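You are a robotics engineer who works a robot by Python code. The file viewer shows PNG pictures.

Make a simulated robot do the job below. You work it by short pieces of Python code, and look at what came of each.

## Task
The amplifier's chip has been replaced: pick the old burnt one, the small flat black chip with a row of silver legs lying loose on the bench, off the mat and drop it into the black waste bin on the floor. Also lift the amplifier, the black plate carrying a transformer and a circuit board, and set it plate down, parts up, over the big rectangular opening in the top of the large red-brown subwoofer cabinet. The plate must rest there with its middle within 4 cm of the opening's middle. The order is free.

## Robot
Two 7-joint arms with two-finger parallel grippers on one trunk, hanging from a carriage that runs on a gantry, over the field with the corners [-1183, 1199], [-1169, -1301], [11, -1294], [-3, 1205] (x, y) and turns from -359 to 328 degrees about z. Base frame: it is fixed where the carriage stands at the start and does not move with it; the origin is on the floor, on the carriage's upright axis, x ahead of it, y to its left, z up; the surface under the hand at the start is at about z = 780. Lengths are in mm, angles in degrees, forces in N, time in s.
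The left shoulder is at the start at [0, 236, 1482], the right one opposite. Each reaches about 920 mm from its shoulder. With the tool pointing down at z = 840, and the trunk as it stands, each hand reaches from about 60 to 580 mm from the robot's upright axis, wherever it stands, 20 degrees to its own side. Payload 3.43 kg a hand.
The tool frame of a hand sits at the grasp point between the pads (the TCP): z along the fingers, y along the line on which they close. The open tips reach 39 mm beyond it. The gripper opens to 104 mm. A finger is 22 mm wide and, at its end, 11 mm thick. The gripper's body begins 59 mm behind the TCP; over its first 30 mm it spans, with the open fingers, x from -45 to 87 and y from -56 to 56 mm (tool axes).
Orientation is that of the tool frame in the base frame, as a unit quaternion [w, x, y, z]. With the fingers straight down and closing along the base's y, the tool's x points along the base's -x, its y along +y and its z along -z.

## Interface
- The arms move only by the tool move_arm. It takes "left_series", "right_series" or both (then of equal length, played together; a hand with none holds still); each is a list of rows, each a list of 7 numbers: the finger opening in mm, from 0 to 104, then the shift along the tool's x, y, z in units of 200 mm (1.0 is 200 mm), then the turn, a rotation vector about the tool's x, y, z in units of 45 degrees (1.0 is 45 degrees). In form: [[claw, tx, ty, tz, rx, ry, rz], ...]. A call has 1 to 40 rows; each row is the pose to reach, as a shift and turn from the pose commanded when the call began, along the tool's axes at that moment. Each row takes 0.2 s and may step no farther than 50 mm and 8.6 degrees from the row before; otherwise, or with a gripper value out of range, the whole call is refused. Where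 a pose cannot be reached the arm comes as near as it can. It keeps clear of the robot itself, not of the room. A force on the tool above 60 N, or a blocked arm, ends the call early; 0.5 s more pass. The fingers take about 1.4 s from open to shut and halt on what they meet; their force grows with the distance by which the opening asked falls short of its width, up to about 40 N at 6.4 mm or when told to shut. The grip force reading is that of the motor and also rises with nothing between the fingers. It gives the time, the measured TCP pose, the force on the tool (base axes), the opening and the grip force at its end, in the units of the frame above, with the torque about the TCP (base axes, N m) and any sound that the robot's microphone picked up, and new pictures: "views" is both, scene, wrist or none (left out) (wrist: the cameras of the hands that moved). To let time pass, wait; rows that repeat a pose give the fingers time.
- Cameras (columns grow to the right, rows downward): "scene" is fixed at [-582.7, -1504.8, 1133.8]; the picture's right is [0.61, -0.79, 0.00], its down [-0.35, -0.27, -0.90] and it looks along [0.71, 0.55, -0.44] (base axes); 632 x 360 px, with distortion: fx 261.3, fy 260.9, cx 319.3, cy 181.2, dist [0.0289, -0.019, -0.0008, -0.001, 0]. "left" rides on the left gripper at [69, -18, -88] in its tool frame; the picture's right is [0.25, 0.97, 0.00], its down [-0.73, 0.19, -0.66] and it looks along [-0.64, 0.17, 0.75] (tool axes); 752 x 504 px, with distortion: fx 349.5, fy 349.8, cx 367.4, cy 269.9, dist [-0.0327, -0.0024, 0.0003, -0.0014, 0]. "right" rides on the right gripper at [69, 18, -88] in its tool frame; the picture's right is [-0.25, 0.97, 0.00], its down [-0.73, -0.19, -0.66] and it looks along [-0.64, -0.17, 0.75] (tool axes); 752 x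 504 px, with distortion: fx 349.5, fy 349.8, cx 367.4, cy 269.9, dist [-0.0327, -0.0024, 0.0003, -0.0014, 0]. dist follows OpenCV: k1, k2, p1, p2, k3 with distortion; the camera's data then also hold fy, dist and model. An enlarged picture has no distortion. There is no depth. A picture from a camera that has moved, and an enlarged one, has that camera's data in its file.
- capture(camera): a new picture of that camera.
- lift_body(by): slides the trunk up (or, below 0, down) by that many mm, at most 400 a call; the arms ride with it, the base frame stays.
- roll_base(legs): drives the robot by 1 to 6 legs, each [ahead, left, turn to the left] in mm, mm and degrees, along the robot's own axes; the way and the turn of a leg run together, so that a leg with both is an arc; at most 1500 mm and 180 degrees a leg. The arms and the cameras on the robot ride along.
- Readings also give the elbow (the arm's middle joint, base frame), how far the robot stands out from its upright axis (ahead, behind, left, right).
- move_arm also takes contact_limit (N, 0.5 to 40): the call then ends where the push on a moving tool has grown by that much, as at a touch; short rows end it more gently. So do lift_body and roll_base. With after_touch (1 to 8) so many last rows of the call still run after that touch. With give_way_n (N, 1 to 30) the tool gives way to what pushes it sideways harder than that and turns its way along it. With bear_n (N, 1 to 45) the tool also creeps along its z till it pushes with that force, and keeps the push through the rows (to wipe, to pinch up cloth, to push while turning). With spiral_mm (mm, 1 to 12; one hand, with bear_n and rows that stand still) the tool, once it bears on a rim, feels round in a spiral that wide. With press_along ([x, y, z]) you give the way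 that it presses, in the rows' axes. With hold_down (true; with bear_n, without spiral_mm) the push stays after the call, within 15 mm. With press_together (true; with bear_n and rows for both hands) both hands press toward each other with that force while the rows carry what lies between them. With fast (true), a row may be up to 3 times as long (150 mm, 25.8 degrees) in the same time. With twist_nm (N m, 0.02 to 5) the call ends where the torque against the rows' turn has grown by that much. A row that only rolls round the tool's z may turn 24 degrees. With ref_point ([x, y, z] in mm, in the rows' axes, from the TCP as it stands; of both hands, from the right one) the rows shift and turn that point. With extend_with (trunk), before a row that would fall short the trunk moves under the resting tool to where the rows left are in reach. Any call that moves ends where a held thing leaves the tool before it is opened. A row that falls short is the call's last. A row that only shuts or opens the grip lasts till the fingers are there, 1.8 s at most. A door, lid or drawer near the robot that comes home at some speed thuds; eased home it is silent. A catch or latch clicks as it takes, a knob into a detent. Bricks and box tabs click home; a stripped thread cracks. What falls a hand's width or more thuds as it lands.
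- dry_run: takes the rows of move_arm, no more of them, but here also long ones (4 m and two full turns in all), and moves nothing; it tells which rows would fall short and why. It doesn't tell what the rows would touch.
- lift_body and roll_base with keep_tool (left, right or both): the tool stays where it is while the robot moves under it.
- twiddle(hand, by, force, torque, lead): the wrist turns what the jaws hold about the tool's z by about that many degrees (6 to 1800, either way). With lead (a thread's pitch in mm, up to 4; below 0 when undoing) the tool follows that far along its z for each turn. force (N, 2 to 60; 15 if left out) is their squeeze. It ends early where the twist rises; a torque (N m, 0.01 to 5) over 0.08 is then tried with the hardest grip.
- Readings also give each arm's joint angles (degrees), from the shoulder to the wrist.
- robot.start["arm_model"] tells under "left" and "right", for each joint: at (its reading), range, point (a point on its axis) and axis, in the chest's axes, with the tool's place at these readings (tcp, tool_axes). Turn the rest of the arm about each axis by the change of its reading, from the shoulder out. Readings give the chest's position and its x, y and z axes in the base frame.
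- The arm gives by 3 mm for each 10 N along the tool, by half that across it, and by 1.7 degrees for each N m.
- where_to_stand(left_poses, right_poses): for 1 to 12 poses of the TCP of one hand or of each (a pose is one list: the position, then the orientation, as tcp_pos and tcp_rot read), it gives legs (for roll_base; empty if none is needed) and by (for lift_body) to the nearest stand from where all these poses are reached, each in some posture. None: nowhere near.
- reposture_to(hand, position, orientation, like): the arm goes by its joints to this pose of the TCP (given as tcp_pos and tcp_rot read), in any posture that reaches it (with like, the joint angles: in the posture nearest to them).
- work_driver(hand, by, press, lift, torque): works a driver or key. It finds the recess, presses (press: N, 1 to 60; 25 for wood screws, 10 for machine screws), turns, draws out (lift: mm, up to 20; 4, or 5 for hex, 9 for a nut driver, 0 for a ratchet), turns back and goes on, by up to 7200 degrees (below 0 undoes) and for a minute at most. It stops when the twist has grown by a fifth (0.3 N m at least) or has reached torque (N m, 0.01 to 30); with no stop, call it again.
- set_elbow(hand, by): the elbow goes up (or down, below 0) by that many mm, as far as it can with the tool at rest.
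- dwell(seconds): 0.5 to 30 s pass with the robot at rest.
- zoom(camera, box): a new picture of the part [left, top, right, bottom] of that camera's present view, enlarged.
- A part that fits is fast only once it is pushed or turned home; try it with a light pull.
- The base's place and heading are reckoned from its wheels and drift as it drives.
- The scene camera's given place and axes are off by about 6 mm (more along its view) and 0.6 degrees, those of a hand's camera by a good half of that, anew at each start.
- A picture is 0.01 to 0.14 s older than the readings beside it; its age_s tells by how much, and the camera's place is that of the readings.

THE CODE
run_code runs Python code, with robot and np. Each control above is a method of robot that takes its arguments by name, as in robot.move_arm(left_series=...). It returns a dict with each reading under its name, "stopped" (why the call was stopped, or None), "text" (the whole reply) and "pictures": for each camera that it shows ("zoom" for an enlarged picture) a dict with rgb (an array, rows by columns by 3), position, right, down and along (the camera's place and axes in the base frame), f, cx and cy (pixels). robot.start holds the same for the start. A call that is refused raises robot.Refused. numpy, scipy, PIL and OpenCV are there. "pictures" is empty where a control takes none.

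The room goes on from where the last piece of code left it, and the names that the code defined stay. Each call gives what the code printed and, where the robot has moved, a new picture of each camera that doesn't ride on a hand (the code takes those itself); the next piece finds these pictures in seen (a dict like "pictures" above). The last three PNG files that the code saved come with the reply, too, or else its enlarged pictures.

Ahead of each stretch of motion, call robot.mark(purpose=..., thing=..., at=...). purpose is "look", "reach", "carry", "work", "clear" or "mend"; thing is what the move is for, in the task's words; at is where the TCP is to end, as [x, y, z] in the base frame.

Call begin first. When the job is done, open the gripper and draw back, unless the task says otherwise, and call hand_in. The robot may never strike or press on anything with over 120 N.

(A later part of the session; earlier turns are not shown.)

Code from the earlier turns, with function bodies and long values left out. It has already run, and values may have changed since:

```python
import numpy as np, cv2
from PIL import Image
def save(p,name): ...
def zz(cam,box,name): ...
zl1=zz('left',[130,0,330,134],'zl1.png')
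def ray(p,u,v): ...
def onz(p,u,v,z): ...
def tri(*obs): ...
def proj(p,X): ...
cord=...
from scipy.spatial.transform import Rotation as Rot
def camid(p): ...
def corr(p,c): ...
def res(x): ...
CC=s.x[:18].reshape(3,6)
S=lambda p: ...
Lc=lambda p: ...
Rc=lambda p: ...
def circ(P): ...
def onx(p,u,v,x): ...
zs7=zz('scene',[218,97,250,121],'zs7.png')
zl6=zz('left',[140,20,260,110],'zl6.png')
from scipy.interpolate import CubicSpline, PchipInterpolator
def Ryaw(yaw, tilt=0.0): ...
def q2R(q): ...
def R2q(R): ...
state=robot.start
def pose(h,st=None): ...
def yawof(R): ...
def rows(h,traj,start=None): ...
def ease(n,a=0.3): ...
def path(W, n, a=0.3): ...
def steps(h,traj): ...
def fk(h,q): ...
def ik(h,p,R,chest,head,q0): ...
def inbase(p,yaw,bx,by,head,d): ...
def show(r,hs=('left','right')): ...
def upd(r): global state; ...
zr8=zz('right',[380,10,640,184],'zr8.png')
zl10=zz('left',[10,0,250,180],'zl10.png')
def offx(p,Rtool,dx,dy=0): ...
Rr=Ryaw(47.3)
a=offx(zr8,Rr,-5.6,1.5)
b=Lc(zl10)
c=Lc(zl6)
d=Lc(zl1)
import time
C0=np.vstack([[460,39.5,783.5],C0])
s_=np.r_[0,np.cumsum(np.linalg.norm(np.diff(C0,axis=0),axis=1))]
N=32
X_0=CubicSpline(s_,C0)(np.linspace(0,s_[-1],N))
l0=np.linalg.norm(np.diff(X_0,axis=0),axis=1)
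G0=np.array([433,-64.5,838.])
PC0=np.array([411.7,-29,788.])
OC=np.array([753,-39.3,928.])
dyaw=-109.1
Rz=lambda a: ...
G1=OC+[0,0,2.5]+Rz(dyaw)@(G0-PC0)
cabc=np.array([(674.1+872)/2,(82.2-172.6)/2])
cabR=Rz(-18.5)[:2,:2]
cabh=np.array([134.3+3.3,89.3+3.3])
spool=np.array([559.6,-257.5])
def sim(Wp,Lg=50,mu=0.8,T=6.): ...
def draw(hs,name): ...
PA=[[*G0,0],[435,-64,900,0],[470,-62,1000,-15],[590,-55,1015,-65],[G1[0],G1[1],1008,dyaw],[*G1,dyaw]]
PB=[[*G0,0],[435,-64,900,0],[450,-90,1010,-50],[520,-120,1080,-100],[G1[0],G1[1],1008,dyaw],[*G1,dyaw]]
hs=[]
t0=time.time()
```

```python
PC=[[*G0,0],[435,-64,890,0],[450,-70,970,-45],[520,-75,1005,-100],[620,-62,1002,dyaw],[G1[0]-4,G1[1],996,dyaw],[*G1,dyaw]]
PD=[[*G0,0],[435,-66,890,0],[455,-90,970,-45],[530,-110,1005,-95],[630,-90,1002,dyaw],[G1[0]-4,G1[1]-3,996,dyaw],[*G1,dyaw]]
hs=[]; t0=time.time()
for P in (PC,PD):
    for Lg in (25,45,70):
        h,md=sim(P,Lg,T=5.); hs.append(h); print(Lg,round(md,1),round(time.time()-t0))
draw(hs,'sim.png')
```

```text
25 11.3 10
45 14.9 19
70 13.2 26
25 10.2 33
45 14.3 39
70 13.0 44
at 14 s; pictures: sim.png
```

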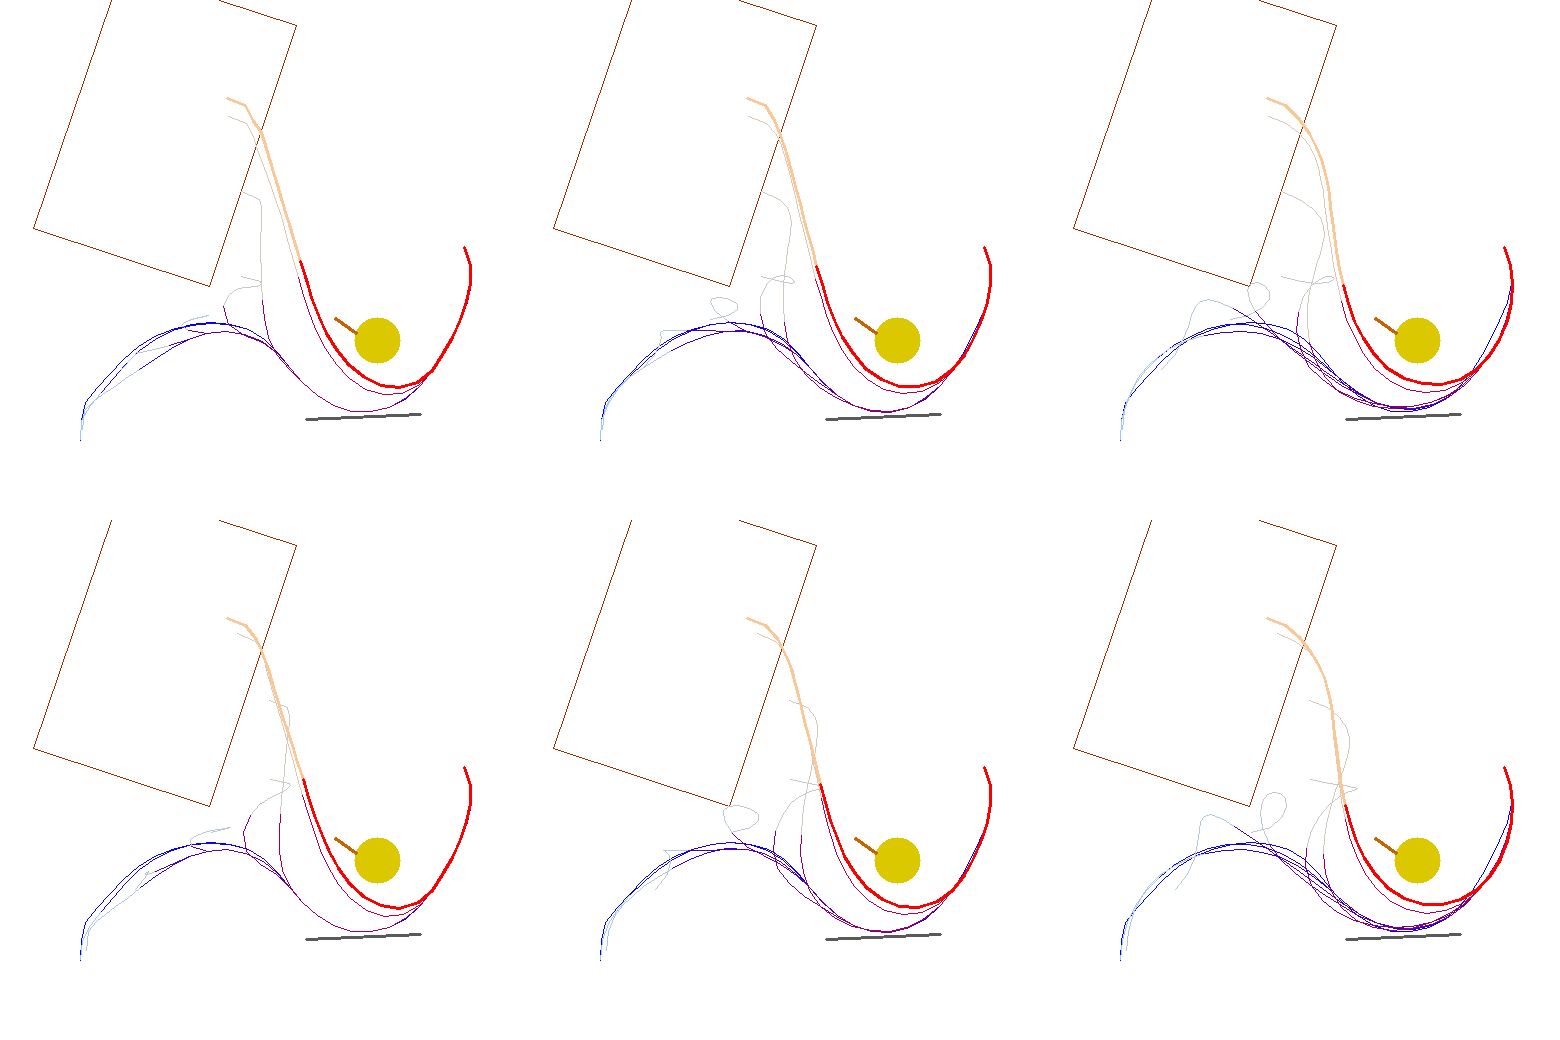

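```python
robot.mark(purpose='reach',thing='amplifier',at=[433,-64,838])
r=upd(robot.roll_base(legs=[[6,-80,-32]]))
pl3=robot.capture(camera='left')['pictures']['left']; save(pl3,'l3.png')
pr4=robot.capture(camera='right')['pictures']['right']; save(pr4,'r4.png')
print(proj(pl3,[433,-64.5,838]))
```

```text
t 16.5 stopped None base [-14.3, -79.7, -31.9] chest [-16.8, -77.7, 1318.9]
left [ 375.9 -171.6  992.3] yaw -31.8 z [-0. -0. -1.] F [0.6, 0.5, -0.1] T [-0.03, 0.01, 0.01] w 103.8 gf 0.0 q [-15.8, -33.3, 71.4, 77.1, 114.3, 154.5, 130.1] el [135.4, 91.0, 1079.4]
right [ 316.6 -438.4 1020. ] yaw 15.6 z [-0.01  0.   -1.  ] F [0.1, 0.8, 0.3] T [0.01, 0.04, 0.01] w 9.9 gf 30.9 q [-12.6, -6.8, 60.5, 63.9, 107.2, 162.6, 72.3] el [-12.7, -322.2, 1092.5]
[535.23 144.16]
at 17 s; pictures: scene, l3.png, r4.png
```

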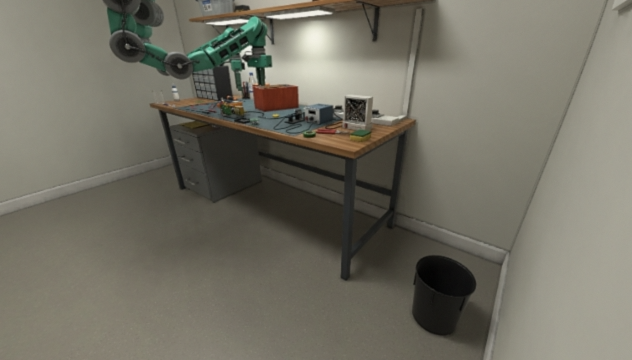

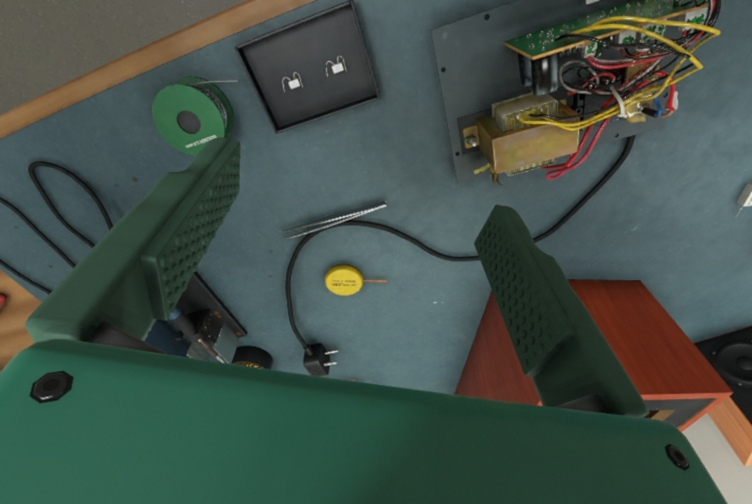

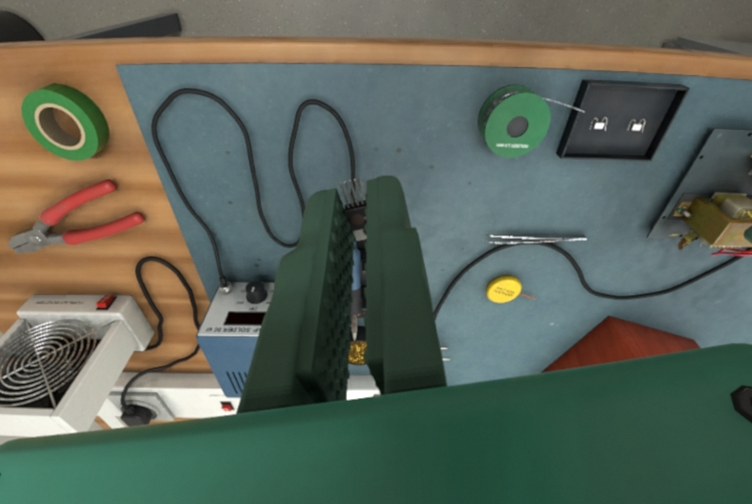

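```python
zl11=zz('left',[425,60,645,207],'zl11.png')
zr10=zz('right',[420,200,660,360],'zr10.png')
zl12=zz('left',[470,260,750,448],'zl12.png')
```

```text
zl11.png {'position': array([ 309.1, -150.7, 1080.7]), 'right': array([ 0.29,  0.96, -0.  ]), 'down': array([ 0.72, -0.22,  0.66]), 'along': array([ 0.63, -0.19, -0.75]), 'f': 1130.0, 'cx': -186.2, 'cy': 707.1, 'age_s': 0.109} (503, 752, 3)
zr10.png {'position': array([ 245.1, -436.8, 1107.6]), 'right': array([-0.01,  1.  ,  0.  ]), 'down': array([0.76, 0.01, 0.66]), 'along': array([ 0.65,  0.01, -0.76]), 'f': 1052.8, 'cx': -158.6, 'cy': 220.5, 'age_s': 0.105} (503, 752, 3)
zl12.png {'position': array([ 309.1, -150.7, 1080.7]), 'right': array([ 0.29,  0.96, -0.  ]), 'down': array([ 0.72, -0.22,  0.66]), 'along': array([ 0.63, -0.19, -0.75]), 'f': 856.7, 'cx': -252.5, 'cy': 31.8, 'age_s': 0.109} (503, 752, 3)
at 17 s; pictures: zl11.png, zr10.png, zl12.png
```

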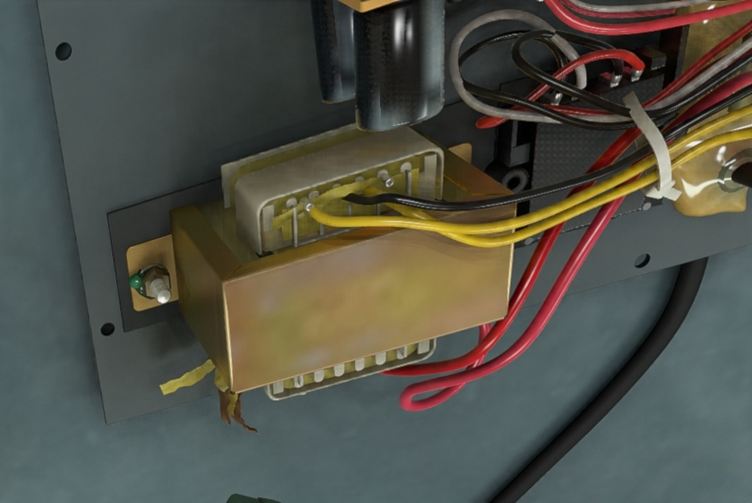

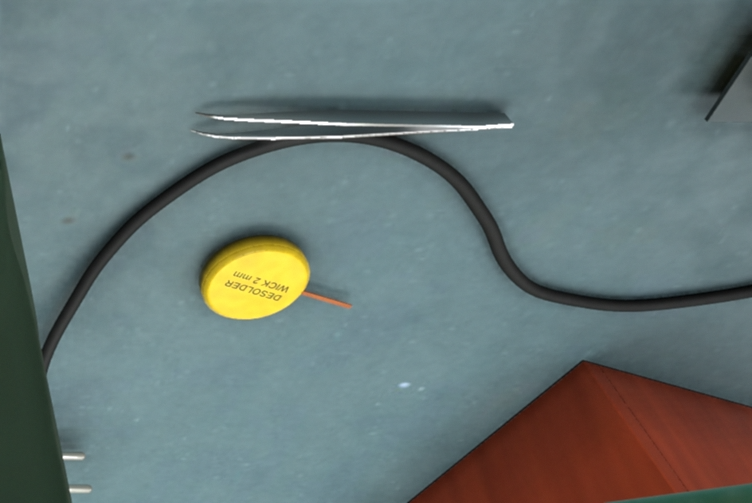

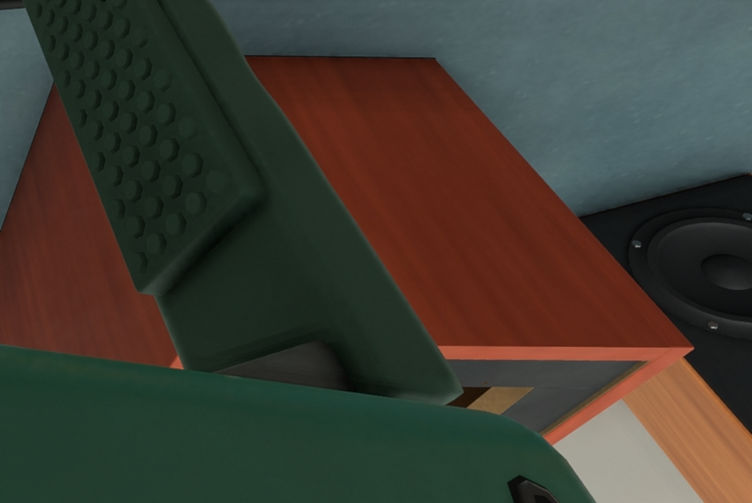

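```python
def corr_tool(p,c,R0,R):  # correction found at tool orientation R0, used at R
    M=R@R0.T; return corr(p,np.r_[M@c[:3],M@c[3:]])
p,R=pose('left'); LT=lambda pic,R:corr_tool(pic,CC[1],Ryaw(0),R)
a=LT(zl11,R)
for z in (838,842): print(z,np.array([onz(a,u,v,z) for u,v in [(223,282),(232,392),(509,318),(517,203)]]))
print('tri',tri((a,223,282),(Lc(zl10),107,252)),tri((a,232,392),(Lc(zl10),146,360)),tri((a,509,318),(Lc(zl10),385,411)))
print('plate corner',onz(a,106,424,788),'cab',onz(LT(zl12,R),434,58,780),onz(LT(zl12,R),693,351,929),'open',onz(LT(zl12,R),533,388,928))
W=[[104,*p,-31.8,0],[80,425,-80,945,-5,0],[74,433,-64.5,890,0.6,0],[74,433,-64.5,838,0.6,0]]
tr=path(W,10); print(robot.dry_run(left_series=rows('left',tr))['text'])
Wc=[[74,435,-66,890,0,0],[74,452,-80,970,-45,0],[74,525,-95,1008,-97,0],[74,625,-75,1005,-108.5,0],[74,712,-48,998,-108.5,0],[74,712,-48,980,-108.5,0]]
tr=path([W[0],W[1],W[3]]+Wc,40); print(robot.dry_run(left_series=rows('left',tr))['text'])
q=np.array(state['left_joint angles']); ch=np.array(state['chest position'])
for w in W[1:]+Wc:
    q,e,P=ik('left',w[1:4],Ryaw(w[4]),ch,-31.9,q); print(w[1:5],q.round(0),round(e,1),P[3].round(0))
```

```text
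838 [[420.04 -93.44 838.  ]
 [446.57 -93.26 838.  ]
 [446.85 -33.93 838.  ]
 [421.38 -34.45 838.  ]]
842 [[418.2  -94.37 842.  ]
 [444.29 -94.2  842.  ]
 [444.57 -35.84 842.  ]
 [419.52 -36.35 842.  ]]
tri (array([421.1, -93.1, 836.4]), [0.3, 0.3]) (array([447.6, -92.9, 836.8]), [0.3, 0.3]) (array([446.8, -33.8, 837.6]), [0.2, 0.2])
plate corner [ 474.34 -116.23  788.  ] cab [671.06  80.2  780.  ] [672.84  80.82 929.  ] open [689.12  36.2  928.  ]
every row is in reach
every row is in reach
[425, -80, 945, -5] [ -1. -34.  60.  86. 122. 146. 149.] 0.0 [ 118.  116. 1055.]
[433, -64.5, 890, 0.6] [  2. -32.  51.  87. 131. 134. 161.] 0.0 [ 110.  122. 1040.]
[433, -64.5, 838, 0.6] [  2. -30.  44.  84. 137. 123. 168.] 0.0 [ 106.  124. 1031.]
[435, -66, 890, 0] [  2. -32.  52.  86. 131. 133. 161.] 0.0 [ 112.  120. 1042.]
[452, -80, 970, -45] [  1. -37.  75.  72. 123. 144. 109.] 0.0 [ 137.  105. 1086.]
[525, -95, 1008, -97] [  4. -21.  84.  47. 124. 142.  55.] 0.0 [ 200.   74. 1128.]
[625, -75, 1005, -108.5] [ 11.   6.  69.  32. 130. 135.  42.] 0.0 [ 277.   58. 1151.]
[712, -48, 998, -108.5] [ 16.  31.  47.  22. 137. 124.  44.] 0.0 [ 349.   55. 1185.]
[712, -48, 980, -108.5] [ 16.  31.  45.  22. 138. 122.  45.] 0.0 [ 348.   55. 1178.]
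at 17 s; pictures: scene
```

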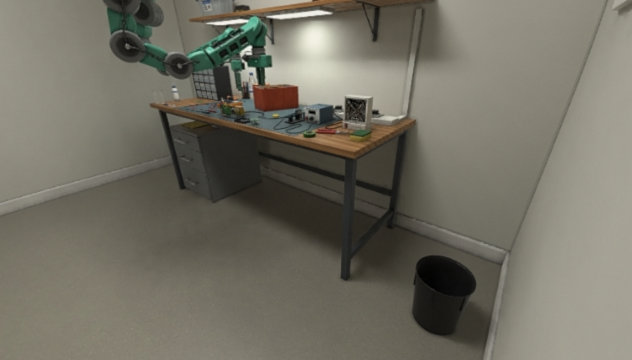

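```python
p,R=pose('left')
tr=path([[104,*p,-31.8,0],[80,422,-85,950,-6,0],[72,433.5,-63.7,888,0.3,0]],8,a=0.35)
print(steps('left',tr))
r=upd(robot.move_arm(left_series=rows('left',tr,(p,Ryaw(-31.8))),views='wrist'))
pl4=r['pictures']['left']; save(pl4,'l4.png')
zl13=zz('left',[220,70,520,270],'zl13.png')
zs10=zz('scene',[205,70,275,125],'zs10.png')
```

```text
[33.5  7.9]
t 18.5 stopped None base [-14.3, -79.9, -31.9] chest [-15.9, -77.7, 1319.2]
left [434.3 -64.  886.4] yaw 0.3 z [ 0.  0. -1.] F [-0.6, 0.7, 0.1] T [0.0, -0.01, -0.01] w 71.8 gf 0.0 q [2.2, -29.7, 46.6, 88.9, 130.2, 134.1, 160.3] el [110.2, 121.2, 1034.9]
right [ 316.4 -438.6 1019.9] yaw 15.5 z [-0.01  0.   -1.  ] F [0.4, -0.4, -0.2] T [0.04, -0.02, -0.04] w 9.9 gf 31.0 q [-12.6, -6.8, 60.3, 64.0, 107.3, 162.4, 72.4] el [-15.0, -321.8, 1096.1]
zl13.png {'position': array([367.7, -81.4, 975.1]), 'right': array([-0.26,  0.97, -0.  ]), 'down': array([0.73, 0.2 , 0.66]), 'along': array([ 0.63,  0.17, -0.75]), 'f': 859.9, 'cx': 368.1, 'cy': 502.2, 'age_s': 0.104} (503, 752, 3)
zs10.png {'position': array([ -582.7, -1504.8,  1133.8]), 'right': array([ 0.61, -0.79,  0.  ]), 'down': array([-0.35, -0.27, -0.9 ]), 'along': array([ 0.71,  0.55, -0.44]), 'f': 1707.1, 'cx': 830.1, 'cy': 722.5, 'age_s': 0.109} (357, 632, 3)
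at 18 s; pictures: scene, l4.png, zl13.png, zs10.png
```

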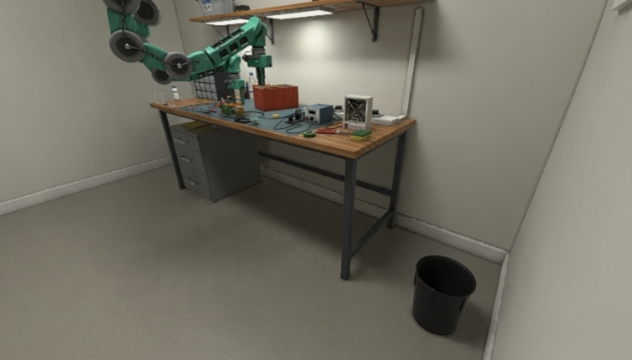

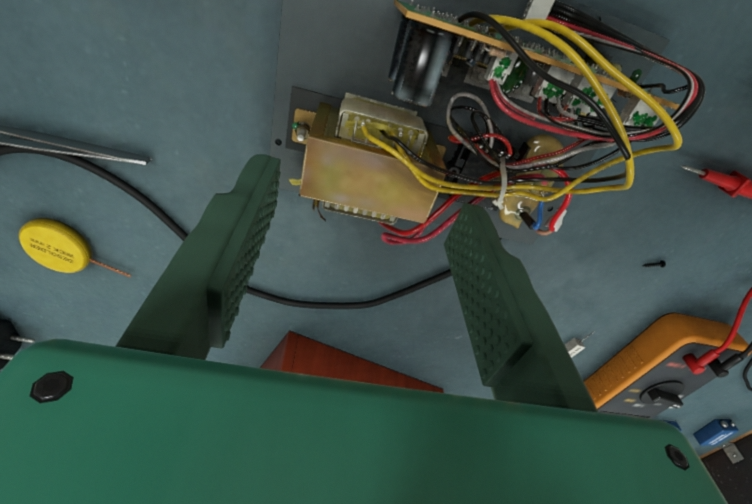

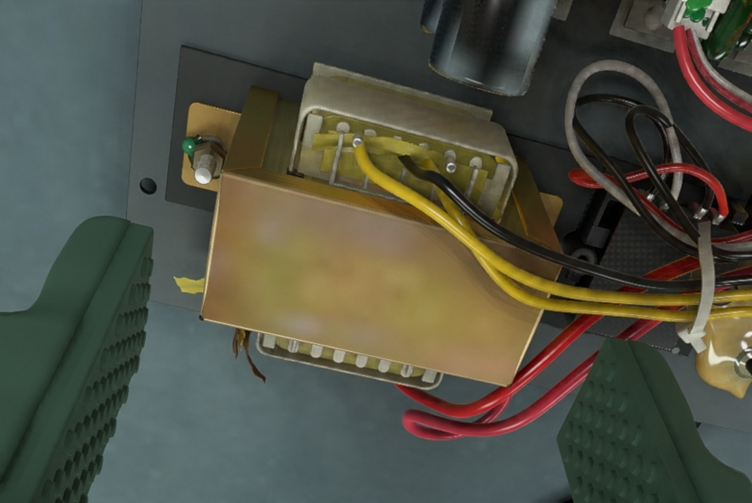

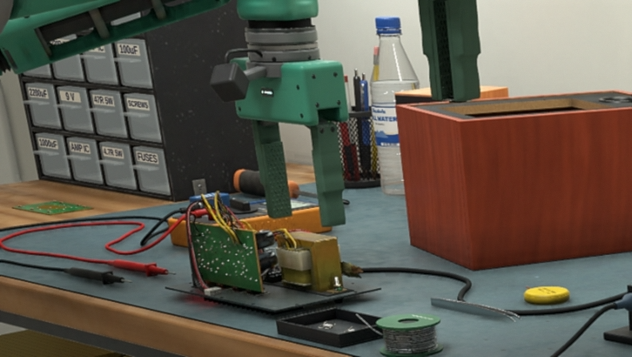

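```python
p,R=pose('left')
K=np.array([onz(zl13,u,v,837) for u,v in [(221,172),(203,319),(508,386),(561,264)]]); Kt=(K-p)@R; print(Kt,Kt.mean(0),np.linalg.norm(K[2]-K[1]))
for uv in [(153,227),(604,337),(557,440)]:
    o,d=ray(zl13,*uv); o=R.T@(o-p); d=R.T@d; print([ (o+d*(z-o[2])/d[2]) for z in (30,32,34)])
for sy in (-1,1): print(proj(S(zs10),p+R@[0,sy*41.5,30]))
```

```text
[[ 12.04 -26.96  49.38]
 [-14.92 -26.3   49.43]
 [-14.49  31.81  49.43]
 [ 11.18  31.76  49.38]] [-1.55  2.58 49.4 ] 58.11817864169863
[array([  9.43, -33.85,  30.  ]), array([  8.47, -34.14,  32.  ]), array([  7.51, -34.42,  34.  ])]
[array([ 9.27, 36.28, 30.  ]), array([ 8.3 , 37.18, 32.  ]), array([ 7.34, 38.08, 34.  ])]
[array([-11.34,  37.05,  30.  ]), array([-12.65,  37.96,  32.  ]), array([-13.96,  38.87,  34.  ])]
[331.66 221.45]
[278.05 212.7 ]
at 18 s; pictures: none, as the robot has not moved
```

```python
zz_=ease(10,0.2)*46
rs=[[72,0.3/200*min(1,i/2),1.1/200*min(1,(i+1)/3),z/200,0,0,0] for i,z in enumerate(zz_)]
r=upd(robot.move_arm(left_series=rs,contact_limit=6,views='wrist'))
pl5=r['pictures']['left']; save(pl5,'l5.png')
zs10=zz('scene',[215,88,265,122],'zs10.png')
```

```text
t 20.0 stopped stopped in row 5 (left hand): the force on the tool changed by as much as was asked; the commanded pose now lies on the row's line, as far along as the tool got base [-14.3, -79.9, -31.9] chest [-15.9, -77.8, 1319.1]
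left [435.  -62.8 876.8] yaw 0.3 z [ 0.  0. -1.] F [0.5, -0.3, -0.6] T [-0.01, 0.02, -0.01] w 71.8 gf 0.1 q [2.2, -29.3, 44.9, 89.0, 131.6, 131.8, 161.6] el [108.5, 120.2, 1033.9]
right [ 316.5 -438.7 1020. ] yaw 15.5 z [-0.01  0.   -1.  ] F [0.0, -0.3, -0.1] T [0.01, 0.02, -0.02] w 9.9 gf 31.5 q [-12.6, -6.8, 60.3, 64.0, 107.3, 162.4, 72.4] el [-15.0, -321.8, 1096.1]
zs10.png {'position': array([ -582.7, -1504.8,  1133.8]), 'right': array([ 0.61, -0.79,  0.  ]), 'down': array([-0.35, -0.27, -0.9 ]), 'along': array([ 0.71,  0.55, -0.44]), 'f': 2753.1, 'cx': 1146.1, 'cy': 977.7, 'age_s': 0.122} (357, 632, 3)
at 20 s; pictures: scene, l5.png, zs10.png
```

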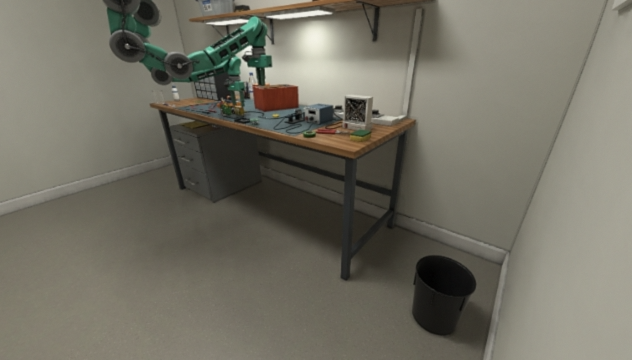

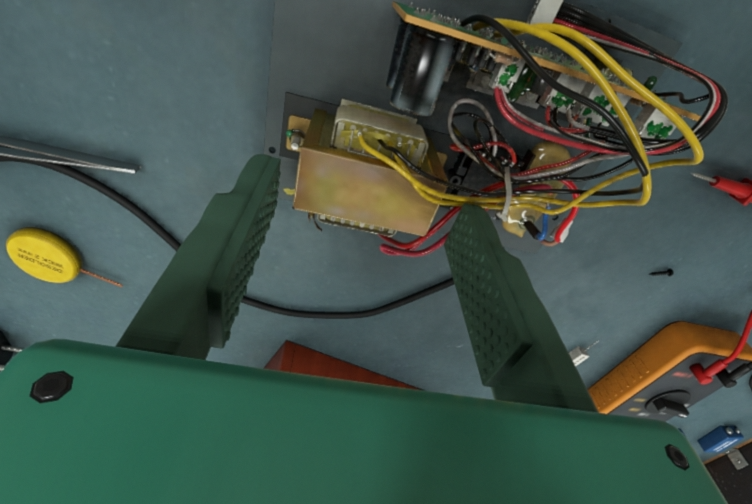

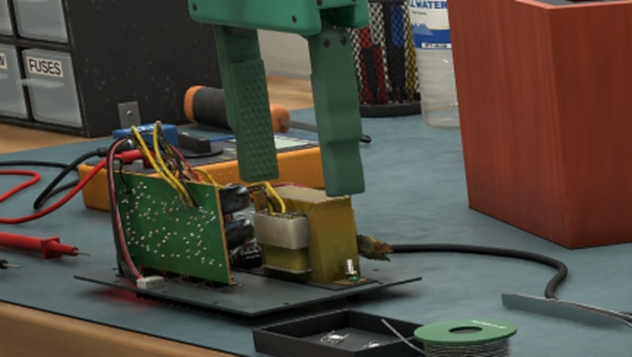

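```python
zl14=zz('left',[270,0,540,180],'zl14.png')
zl15=zz('left',[270,110,520,277],'zl15.png')
zr11=zz('right',[630,160,752,280],'zr11.png')
```

```text
zl14.png {'position': array([366.4, -80.3, 964.3]), 'right': array([-0.26,  0.97,  0.  ]), 'down': array([0.73, 0.19, 0.66]), 'along': array([ 0.64,  0.17, -0.75]), 'f': 931.6, 'cx': 269.9, 'cy': 743.6, 'age_s': 0.117} (503, 752, 3)
zl15.png {'position': array([366.4, -80.3, 964.3]), 'right': array([-0.26,  0.97,  0.  ]), 'down': array([0.73, 0.19, 0.66]), 'along': array([ 0.64,  0.17, -0.75]), 'f': 1037.1, 'cx': 291.2, 'cy': 481.9, 'age_s': 0.117} (503, 752, 3)
zr11.png {'position': array([ 244.9, -437.1, 1107.6]), 'right': array([-0.01,  1.  ,  0.  ]), 'down': array([0.76, 0.01, 0.66]), 'along': array([ 0.66,  0.01, -0.76]), 'f': 1384.6, 'cx': -966.2, 'cy': 461.8, 'age_s': 0.112} (503, 752, 3)
at 20 s; pictures: zl14.png, zl15.png, zr11.png
```

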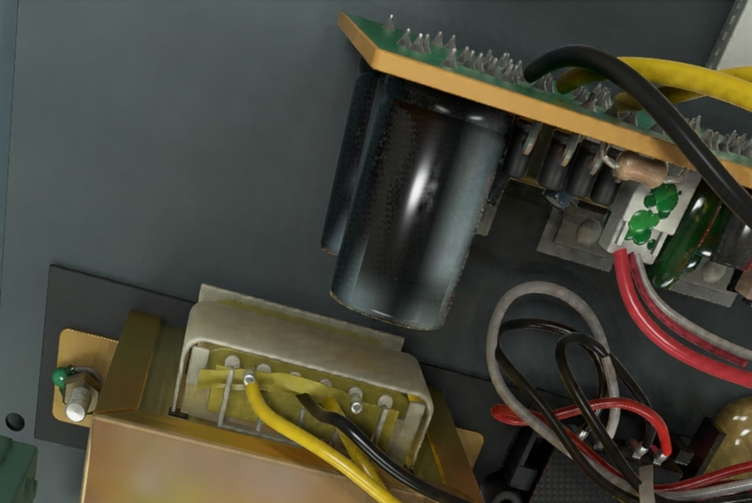

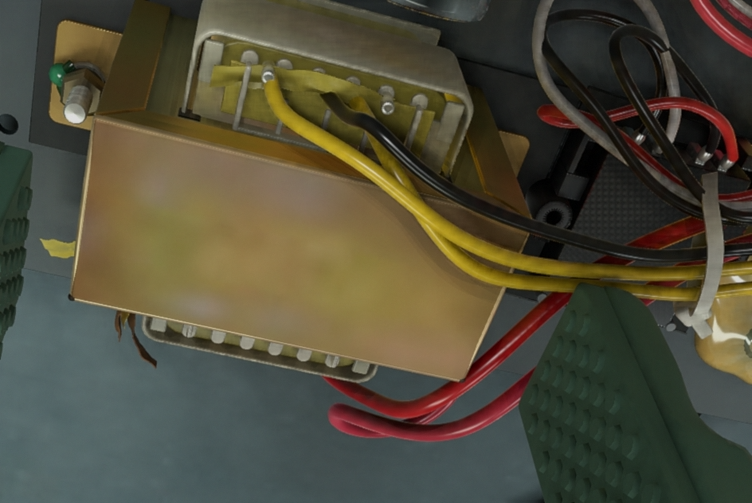

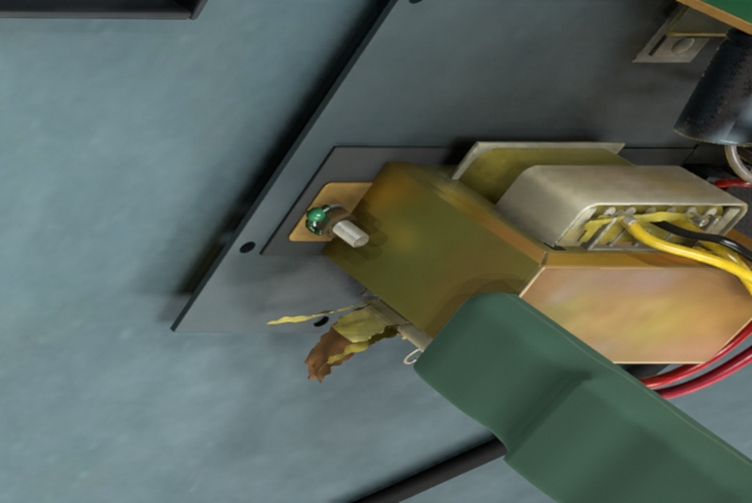

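```python
A14=LT(zl14,Ryaw(0.3)); A15=LT(zl15,Ryaw(0.3)); A13=LT(zl13,Ryaw(0.3)); A11=LT(zl11,Ryaw(-31.8)); A10=Lc(zl10); A6=Lc(zl6); A1=Lc(zl1)
A8=offx(zr8,Ryaw(47.3),-6.5,-1.0); Ar=offx(zr11,Ryaw(15.5),-6.5,-1.0)
print('core',tri((A15,93,116),(A11,223,282),(A10,107,252)),tri((A8,212,137),(Ar,545,266)))
print('core',tri((A15,72,298),(A11,232,392),(A10,146,360),(A8,142,243)),tri((A15,463,380),(A11,509,318),(A10,385,411),(A8,307,364)))
print('yellow root',tri((A15,268,77),(A11,309,208),(A10,208,230),(A8,289,152)))
print('pin',tri((A15,388,107),(A11,389,182),(A10,284,247)))
print('coil -x -y top',tri((A14,190,345),(A11,263,205),(A10,175,211),(A8,252,108)))
print('coil -x +y top',tri((A14,428,397),(A11,439,151),(A10,326,248),(A8,365,203)))
print('coil low flange',tri((A14,202,284),(A11,223,164),(Ar,478,143)),tri((A14,404,337),(Ar,624,144)))
print('coil +x',tri((A15,145,333),(A11,272,398),(A10,228,389),(A8,143,285)),tri((A15,370,381),(A11,434,352),(A10,368,420),(A8,243,359)))
print('board -y top',tri((A14,376,54),(A10,85,40),(A11,352,3)))
print('board -y bottom',tri((A14,343,13),(A10,262,25)))
print('cap end top',tri((A14,390,325),(A11,402,129),(A10,205,190)))
print('cap rim',[onz(A14,u,v,z) for u,v,z in [(332,292,841),(442,326,841),(390,326,849),(322,246,822)]])
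print('cap from right',[onz(A8,u,v,z) for u,v,z in [(372,112,841),(412,145,841),(348,95,822)]])
print('red loop',tri((A15,332,412),(A11,403,397),(A10,388,455),(A8,195,392)))
print('red1',tri((A15,400,410),(A11,450,368),(A10,385,437)))
print('brown end',tri((A15,155,365),(A11,256,430),(A10,322,439),(A8,85,338)),'yellow tape',tri((A15,42,243),(A11,163,389),(A8,63,240)))
print('black wire on board back',tri((A14,532,72),(A10,210,42)),'yellow',tri((A14,562,82),(A10,226,46)))
```

```text
core (array([421. , -92.7, 836.6]), [0.6, 0.5, 0.3]) (array([417.8, -92.6, 843.1]), [0.2, 0.2])
core (array([446.2, -91.7, 839. ]), [0.6, 1.8, 0.8, 1.5]) (array([445.2, -33.2, 839.6]), [0.3, 1.7, 0.7, 1.7])
yellow root (array([411.5, -71.8, 831.8]), [0.8, 1.9, 0.9, 2.0])
pin (array([412.9, -55.6, 828.5]), [0.8, 0.6, 0.6])
coil -x -y top (array([410.2, -81.7, 826.8]), [1.6, 0.6, 1.0, 3.2])
coil -x +y top (array([408.8, -45.5, 829.5]), [0.1, 1.4, 1.0, 1.7])
coil low flange (array([409.3, -81.6, 801.5]), [1.1, 1.4, 0.5]) (array([408.9, -45.9, 802.2]), [0.2, 0.2])
coil +x (array([455.6, -81. , 829. ]), [1.0, 1.3, 0.6, 1.3]) (array([455.1, -44.3, 829.5]), [0.8, 1.4, 0.5, 1.2])
board -y top (array([371.4, -69.8, 850.4]), [1.5, 0.7, 1.3])
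board -y bottom (array([371.1, -68.6, 796.5]), [0.2, 0.2])
cap end top (array([397. , -58.7, 845. ]), [1.5, 1.3, 0.4])
cap rim [array([395.91, -64.8 , 841.  ]), array([396.2, -50. , 841. ]), array([395.78, -57.99, 849.  ]), array([395.24, -65.49, 822.  ])]
cap from right [array([393.25, -63.33, 841.  ]), array([392.64, -49.92, 841.  ]), array([392.46, -64.03, 822.  ])]
red loop (array([471. , -46.3, 819.4]), [0.7, 2.1, 0.0, 1.4])
red1 (array([459.9, -39.8, 829.5]), [2.4, 2.2, 0.7])
brown end (array([481.5, -77.8, 800.3]), [0.9, 1.1, 0.7, 1.1]) yellow tape (array([ 461.4, -101.1,  801. ]), [0.2, 0.9, 0.7])
black wire on board back (array([368.3, -50.9, 842.7]), [0.6, 0.6]) yellow (array([368.2, -47.5, 843.1]), [0.7, 0.7])
at 20 s; pictures: none, as the robot has not moved
```

```python
p,R=pose('left')
tr=path([[72,*p,0.3,0],[70,434.5,-66,887,-10,0],[63,433,-75,890,-55,0],[58,432.5,-79.5,881,-89.7,0]],14,a=0.2)
print(steps('left',tr)); rs=rows('left',tr,(p,Ryaw(0.3))); print(robot.dry_run(left_series=rs)['text'])
robot.mark(purpose='reach',thing='amplifier',at=[432.5,-79,836])
r=upd(robot.move_arm(left_series=rs,views='wrist'))
pl6=r['pictures']['left']; save(pl6,'l6.png')
zl16=zz('left',[230,60,500,240],'zl16.png')
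zr12=zz('right',[630,160,752,280],'zr12.png')
```

```text
[5.8 8. ]
every row is in reach
t 23.5 stopped None base [-14.3, -79.9, -31.9] chest [-15.9, -77.8, 1319.2]
left [431.6 -79.1 880.9] yaw -89.8 z [ 0.  0. -1.] F [0.5, 0.2, 0.8] T [-0.01, 0.01, 0.01] w 57.7 gf 0.0 q [-0.1, -33.3, 54.6, 81.7, 133.5, 129.3, 75.6] el [111.4, 118.6, 1046.3]
right [ 316.4 -438.7 1020. ] yaw 15.5 z [-0.01  0.   -1.  ] F [-0.7, 0.1, -0.1] T [0.05, -0.01, 0.02] w 9.9 gf 30.6 q [-12.6, -6.8, 60.3, 64.0, 107.3, 162.4, 72.4] el [-15.0, -321.8, 1096.1]
zl16.png {'position': array([414.7,  -9.1, 969. ]), 'right': array([ 0.97,  0.26, -0.  ]), 'down': array([ 0.2 , -0.73,  0.66]), 'along': array([ 0.17, -0.63, -0.75]), 'f': 955.5, 'cx': 381.5, 'cy': 584.8, 'age_s': 0.108} (503, 752, 3)
zr12.png {'position': array([ 244.9, -437. , 1107.6]), 'right': array([-0.01,  1.  ,  0.  ]), 'down': array([0.76, 0.01, 0.66]), 'along': array([ 0.66,  0.01, -0.76]), 'f': 1384.6, 'cx': -966.2, 'cy': 461.8, 'age_s': 0.136} (503, 752, 3)
at 24 s; pictures: scene, l6.png, zl16.png, zr12.png
```

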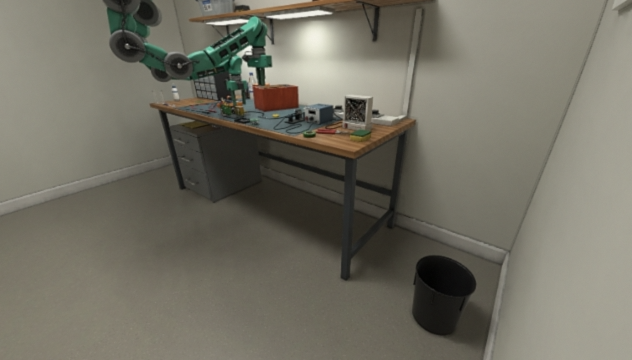

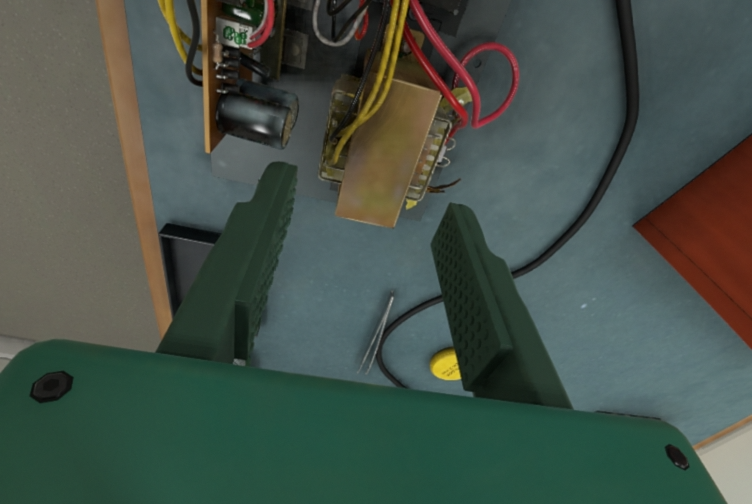

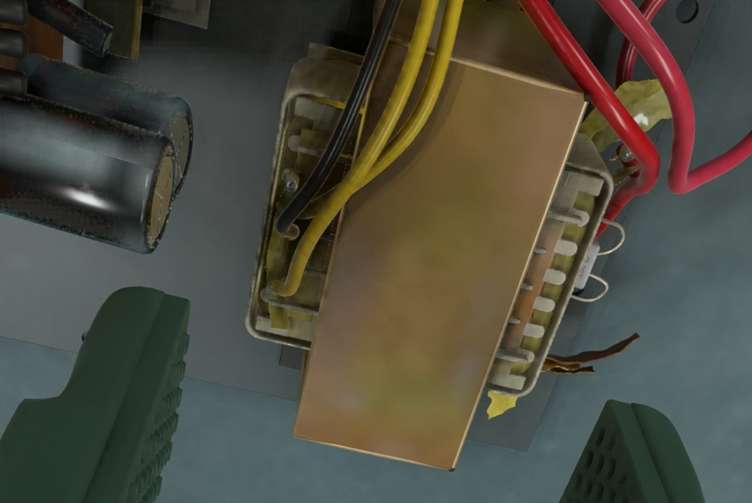

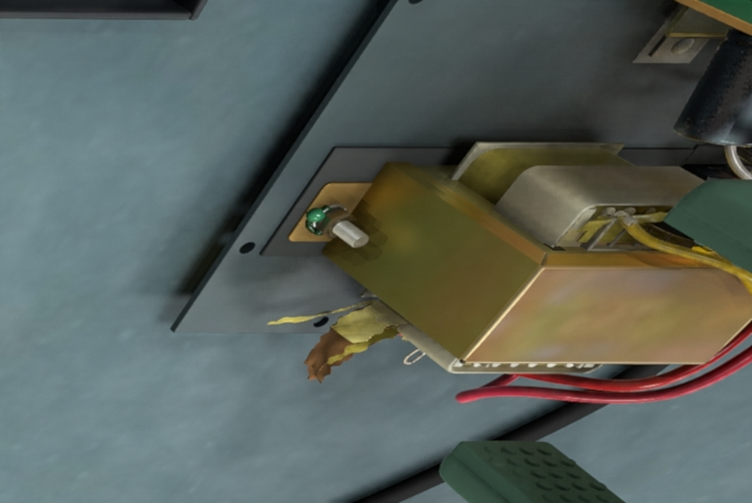

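```python
p,R=pose('left')
def tl(pic,u,v,z): return R.T@(onz(pic,u,v,z)-p)
K=np.array([tl(zl16,u,v,837.5) for u,v in [(293,437),(454,469),(585,96),(383,42)]]); print('core',K,np.linalg.norm(K[2]-K[1]))
print('coil',np.array([tl(zl16,u,v,828) for u,v in [(247,322),(284,100),(534,385),(613,185),(275,342),(510,394)]]))
print('cap far side',np.array([tl(zl16,u,v,z) for u,v,z in [(145,252,843),(60,230,843),(175,200,825)]]))
print('stub',tl(zl16,637,336,803),'white',tl(zl16,623,235,810),tl(zl16,607,290,810))
for uv in [(189,300),(611,401)]:
    o,d=ray(zl16,*uv); o=R.T@(o-p); d=R.T@d; print('tip',[ (o+d*(z-o[2])/d[2]) for z in (26,28,30)])
```

```text
core [[-13.89  -9.28  43.4 ]
 [-13.15  17.64  43.4 ]
 [ 44.97  16.46  43.4 ]
 [ 44.3   -9.75  43.4 ]] 58.13718565945219
coil [[ -0.96 -19.94  52.9 ]
 [ 32.25 -20.44  52.9 ]
 [  0.14  27.85  52.9 ]
 [ 33.29  27.32  52.9 ]
 [ -3.21 -15.03  52.9 ]
 [ -2.47  24.58  52.9 ]]
cap far side [[ 13.04 -34.5   37.9 ]
 [ 13.15 -45.65  37.9 ]
 [ 13.93 -33.52  55.9 ]]
stub [ 2.4  50.76 77.9 ] white [21.49 37.88 70.9 ] [11.89 39.2  70.9 ]
tip [array([ 13.65, -26.86,  26.  ]), array([ 12.66, -27.04,  28.  ]), array([ 11.67, -27.22,  30.  ])]
tip [array([13.86, 30.32, 26.  ]), array([12.87, 31.14, 28.  ]), array([11.89, 31.96, 30.  ])]
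at 24 s; pictures: none, as the robot has not moved
```

```python
zz_=ease(10,0.2)*46
rs=[[58,-1.0/200*min(1,(i+1)/2),1.5/200*min(1,(i+1)/3),z/200,0,0,0] for i,z in enumerate(zz_)]
r=upd(robot.move_arm(left_series=rs,contact_limit=5,views='wrist'))
pl7=r['pictures']['left']; save(pl7,'l7.png')
zl17=zz('left',[230,100,500,280],'zl17.png')
zr13=zz('right',[630,160,752,280],'zr13.png')
```

```text
t 26.1 stopped stopped in row 10 (left hand): the force on the tool changed by as much as was asked; the commanded pose now lies on the row's line, as far along as the tool got base [-14.3, -79.9, -31.9] chest [-16.4, -77.8, 1322.5]
left [434.  -80.8 842.6] yaw -89.8 z [ 0. -0. -1.] F [1.0, -0.6, 1.0] T [0.0, -0.08, -0.03] w 57.7 gf 0.1 q [-0.1, -31.2, 49.9, 79.1, 138.6, 120.8, 80.9] el [109.6, 120.8, 1045.2]
right [ 316.7 -438.8 1020.1] yaw 15.5 z [-0.01  0.   -1.  ] F [-0.1, -0.5, 0.1] T [0.05, -0.03, 0.0] w 9.9 gf 30.7 q [-12.5, -6.6, 59.3, 64.7, 107.8, 161.9, 72.9] el [-13.9, -322.3, 1093.3]
zl17.png {'position': array([417. , -11.2, 930.3]), 'right': array([0.97, 0.26, 0.  ]), 'down': array([ 0.19, -0.73,  0.66]), 'along': array([ 0.17, -0.64, -0.75]), 'f': 960.2, 'cx': 381.7, 'cy': 474.4, 'age_s': 0.128} (503, 752, 3)
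zr13.png {'position': array([ 245.1, -437.2, 1107.7]), 'right': array([-0.01,  1.  ,  0.  ]), 'down': array([0.76, 0.01, 0.66]), 'along': array([ 0.66,  0.01, -0.76]), 'f': 1384.6, 'cx': -966.2, 'cy': 461.8, 'age_s': 0.124} (503, 752, 3)
at 26 s; pictures: scene, l7.png, zl17.png, zr13.png
```

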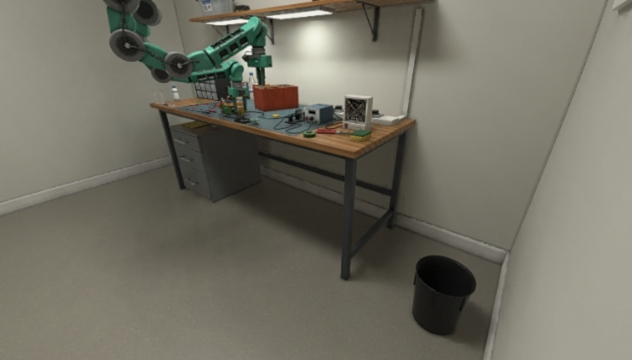

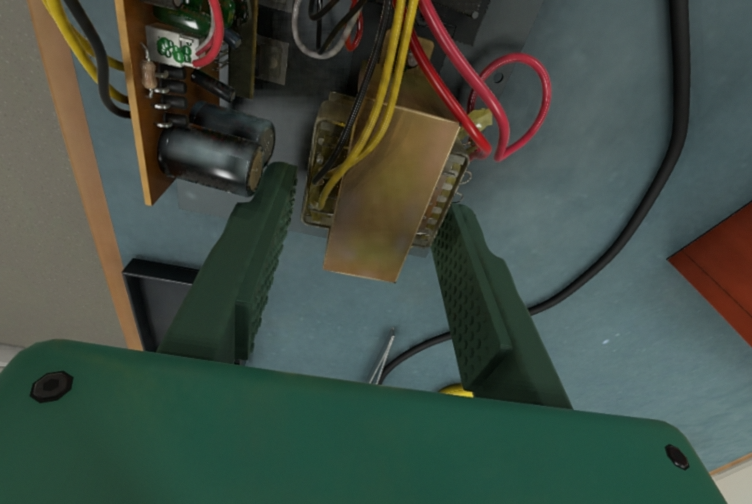

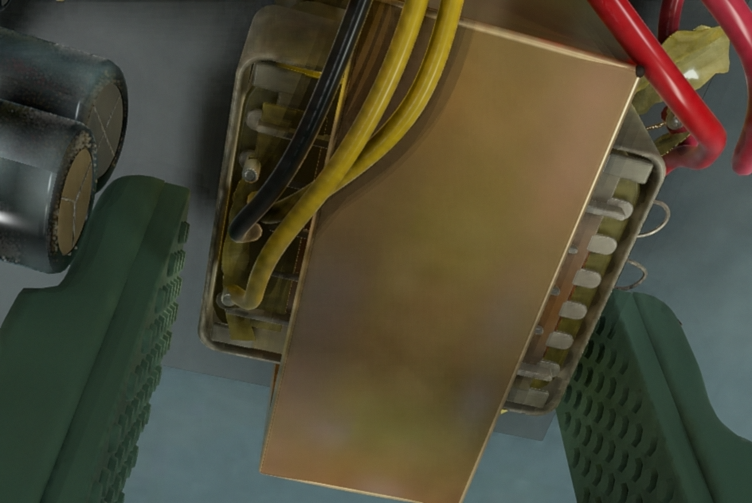

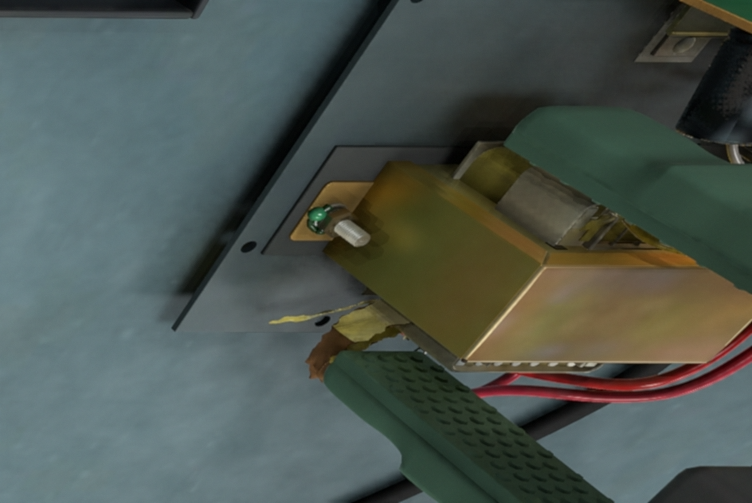

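```python
p,R=pose('left')
camoff=R.T@(zl17['position']-p); print(camoff)
def incam(pic,u,v):  # ray in tool frame, camera put at its nominal place
    o,d=ray(pic,u,v); return np.array([69,-18,-88.]),R.T@d
for uv in [(188,187),(163,181),(130,176),(108,184),(97,200),(82,240),(62,283),(45,289),(20,291),(0,335),(618,291),(660,298),(682,325),(700,385),(715,420),(745,440)]:
    o,d=incam(zl17,*uv); print(uv,o+d*(11-o[0])/d[0])
def tz(u,v,zw):
    o,d=incam(zl17,u,v); z=p[2]-zw; return o+d*(z-o[2])/d[2]
print('core',[tz(u,v,837.5) for u,v in [(260,470),(640,70),(400,8)]])
print('coil',[tz(u,v,828) for u,v in [(198,335),(232,100),(548,400),(665,170),(250,358)]])
print('cap',[tz(u,v,z) for u,v,z in [(62,270,843),(78,195,840),(110,130,822),(90,125,840)]])
print('white loops',tz(670,212,810),tz(647,273,810))
```

```text
[ 69.52 -16.68 -87.82]
(188, 187) [ 11.   -28.42  29.95]
(163, 181) [ 11.   -31.63  29.94]
(130, 176) [ 11.   -35.67  29.14]
(108, 184) [ 11.   -37.69  25.62]
(97, 200) [ 11.   -38.01  20.94]
(82, 240) [ 11.   -37.49  11.  ]
(62, 283) [ 11.   -37.37   1.48]
(45, 289) [ 11.   -38.66  -0.32]
(20, 291) [ 11.   -40.8   -1.66]
(0, 335) [ 11.   -40.45  -9.73]
(618, 291) [11.   31.58 29.9 ]
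(660, 298) [11.   38.19 30.85]
(682, 325) [11.   39.94 24.47]
(700, 385) [11.   38.66 10.01]
(715, 420) [11.   38.66  2.87]
(745, 440) [11.   41.73  0.03]
core [array([-12.56, -12.48,   5.1 ]), array([45.62, 13.43,  5.1 ]), array([45.11, -9.86,  5.1 ])]
coil [array([ -0.71, -23.36,  14.6 ]), array([ 29.41, -23.79,  14.6 ]), array([ 0.93, 22.92, 14.6 ]), array([34.  , 23.91, 14.6 ]), array([ -2.49, -16.46,  14.6 ])]
cap [array([ 13.75, -37.03,  -0.4 ]), array([ 20.82, -36.51,   2.6 ]), array([ 20.19, -37.07,  20.6 ]), array([ 28.28, -35.78,   2.6 ])]
white loops [22.64 34.51 32.6 ] [13.38 35.48 32.6 ]
at 26 s; pictures: none, as the robot has not moved
```

```python
rs=[[52,0.5/200,-0.8/200,0.3/200,0,0,0],[46,0.8/200,-1.2/200,1.0/200,0,0,0],[40,0.8/200,-1.2/200,1.8/200,0,0,0],[0,0.8/200,-1.2/200,1.8/200,0,0,0],[0,0.8/200,-1.2/200,1.8/200,0,0,0]]
r=upd(robot.move_arm(left_series=rs,views='wrist'))
pl8=r['pictures']['left']; save(pl8,'l8.png')
zl18=zz('left',[230,100,500,280],'zl18.png')
zs11=zz('scene',[215,88,265,122],'zs11.png')
```

```text
t 28.1 stopped None base [-14.3, -79.9, -31.9] chest [-16.3, -77.8, 1322.6]
left [432.3 -80.2 842.3] yaw -89.8 z [ 0.  0. -1.] F [-0.3, -1.1, 4.3] T [0.1, 0.02, -0.01] w 48.3 gf 38.6 q [-0.1, -31.4, 50.0, 79.3, 138.5, 121.0, 80.7] el [109.4, 120.2, 1042.3]
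right [ 316.7 -438.9 1020. ] yaw 15.5 z [-0.01  0.   -1.  ] F [0.3, -0.2, 0.3] T [0.02, 0.01, 0.0] w 9.9 gf 31.2 q [-12.6, -6.6, 59.3, 64.7, 107.8, 161.8, 73.0] el [-13.9, -322.3, 1093.3]
zl18.png {'position': array([414.4, -11.7, 932.2]), 'right': array([ 0.97,  0.26, -0.  ]), 'down': array([ 0.2 , -0.73,  0.66]), 'along': array([ 0.17, -0.63, -0.75]), 'f': 960.2, 'cx': 381.7, 'cy': 474.4, 'age_s': 0.103} (503, 752, 3)
zs11.png {'position': array([ -582.7, -1504.8,  1133.8]), 'right': array([ 0.61, -0.79,  0.  ]), 'down': array([-0.35, -0.27, -0.9 ]), 'along': array([ 0.71,  0.55, -0.44]), 'f': 2753.1, 'cx': 1146.1, 'cy': 977.7, 'age_s': 0.108} (357, 632, 3)
at 28 s; pictures: scene, l8.png, zl18.png, zs11.png
```

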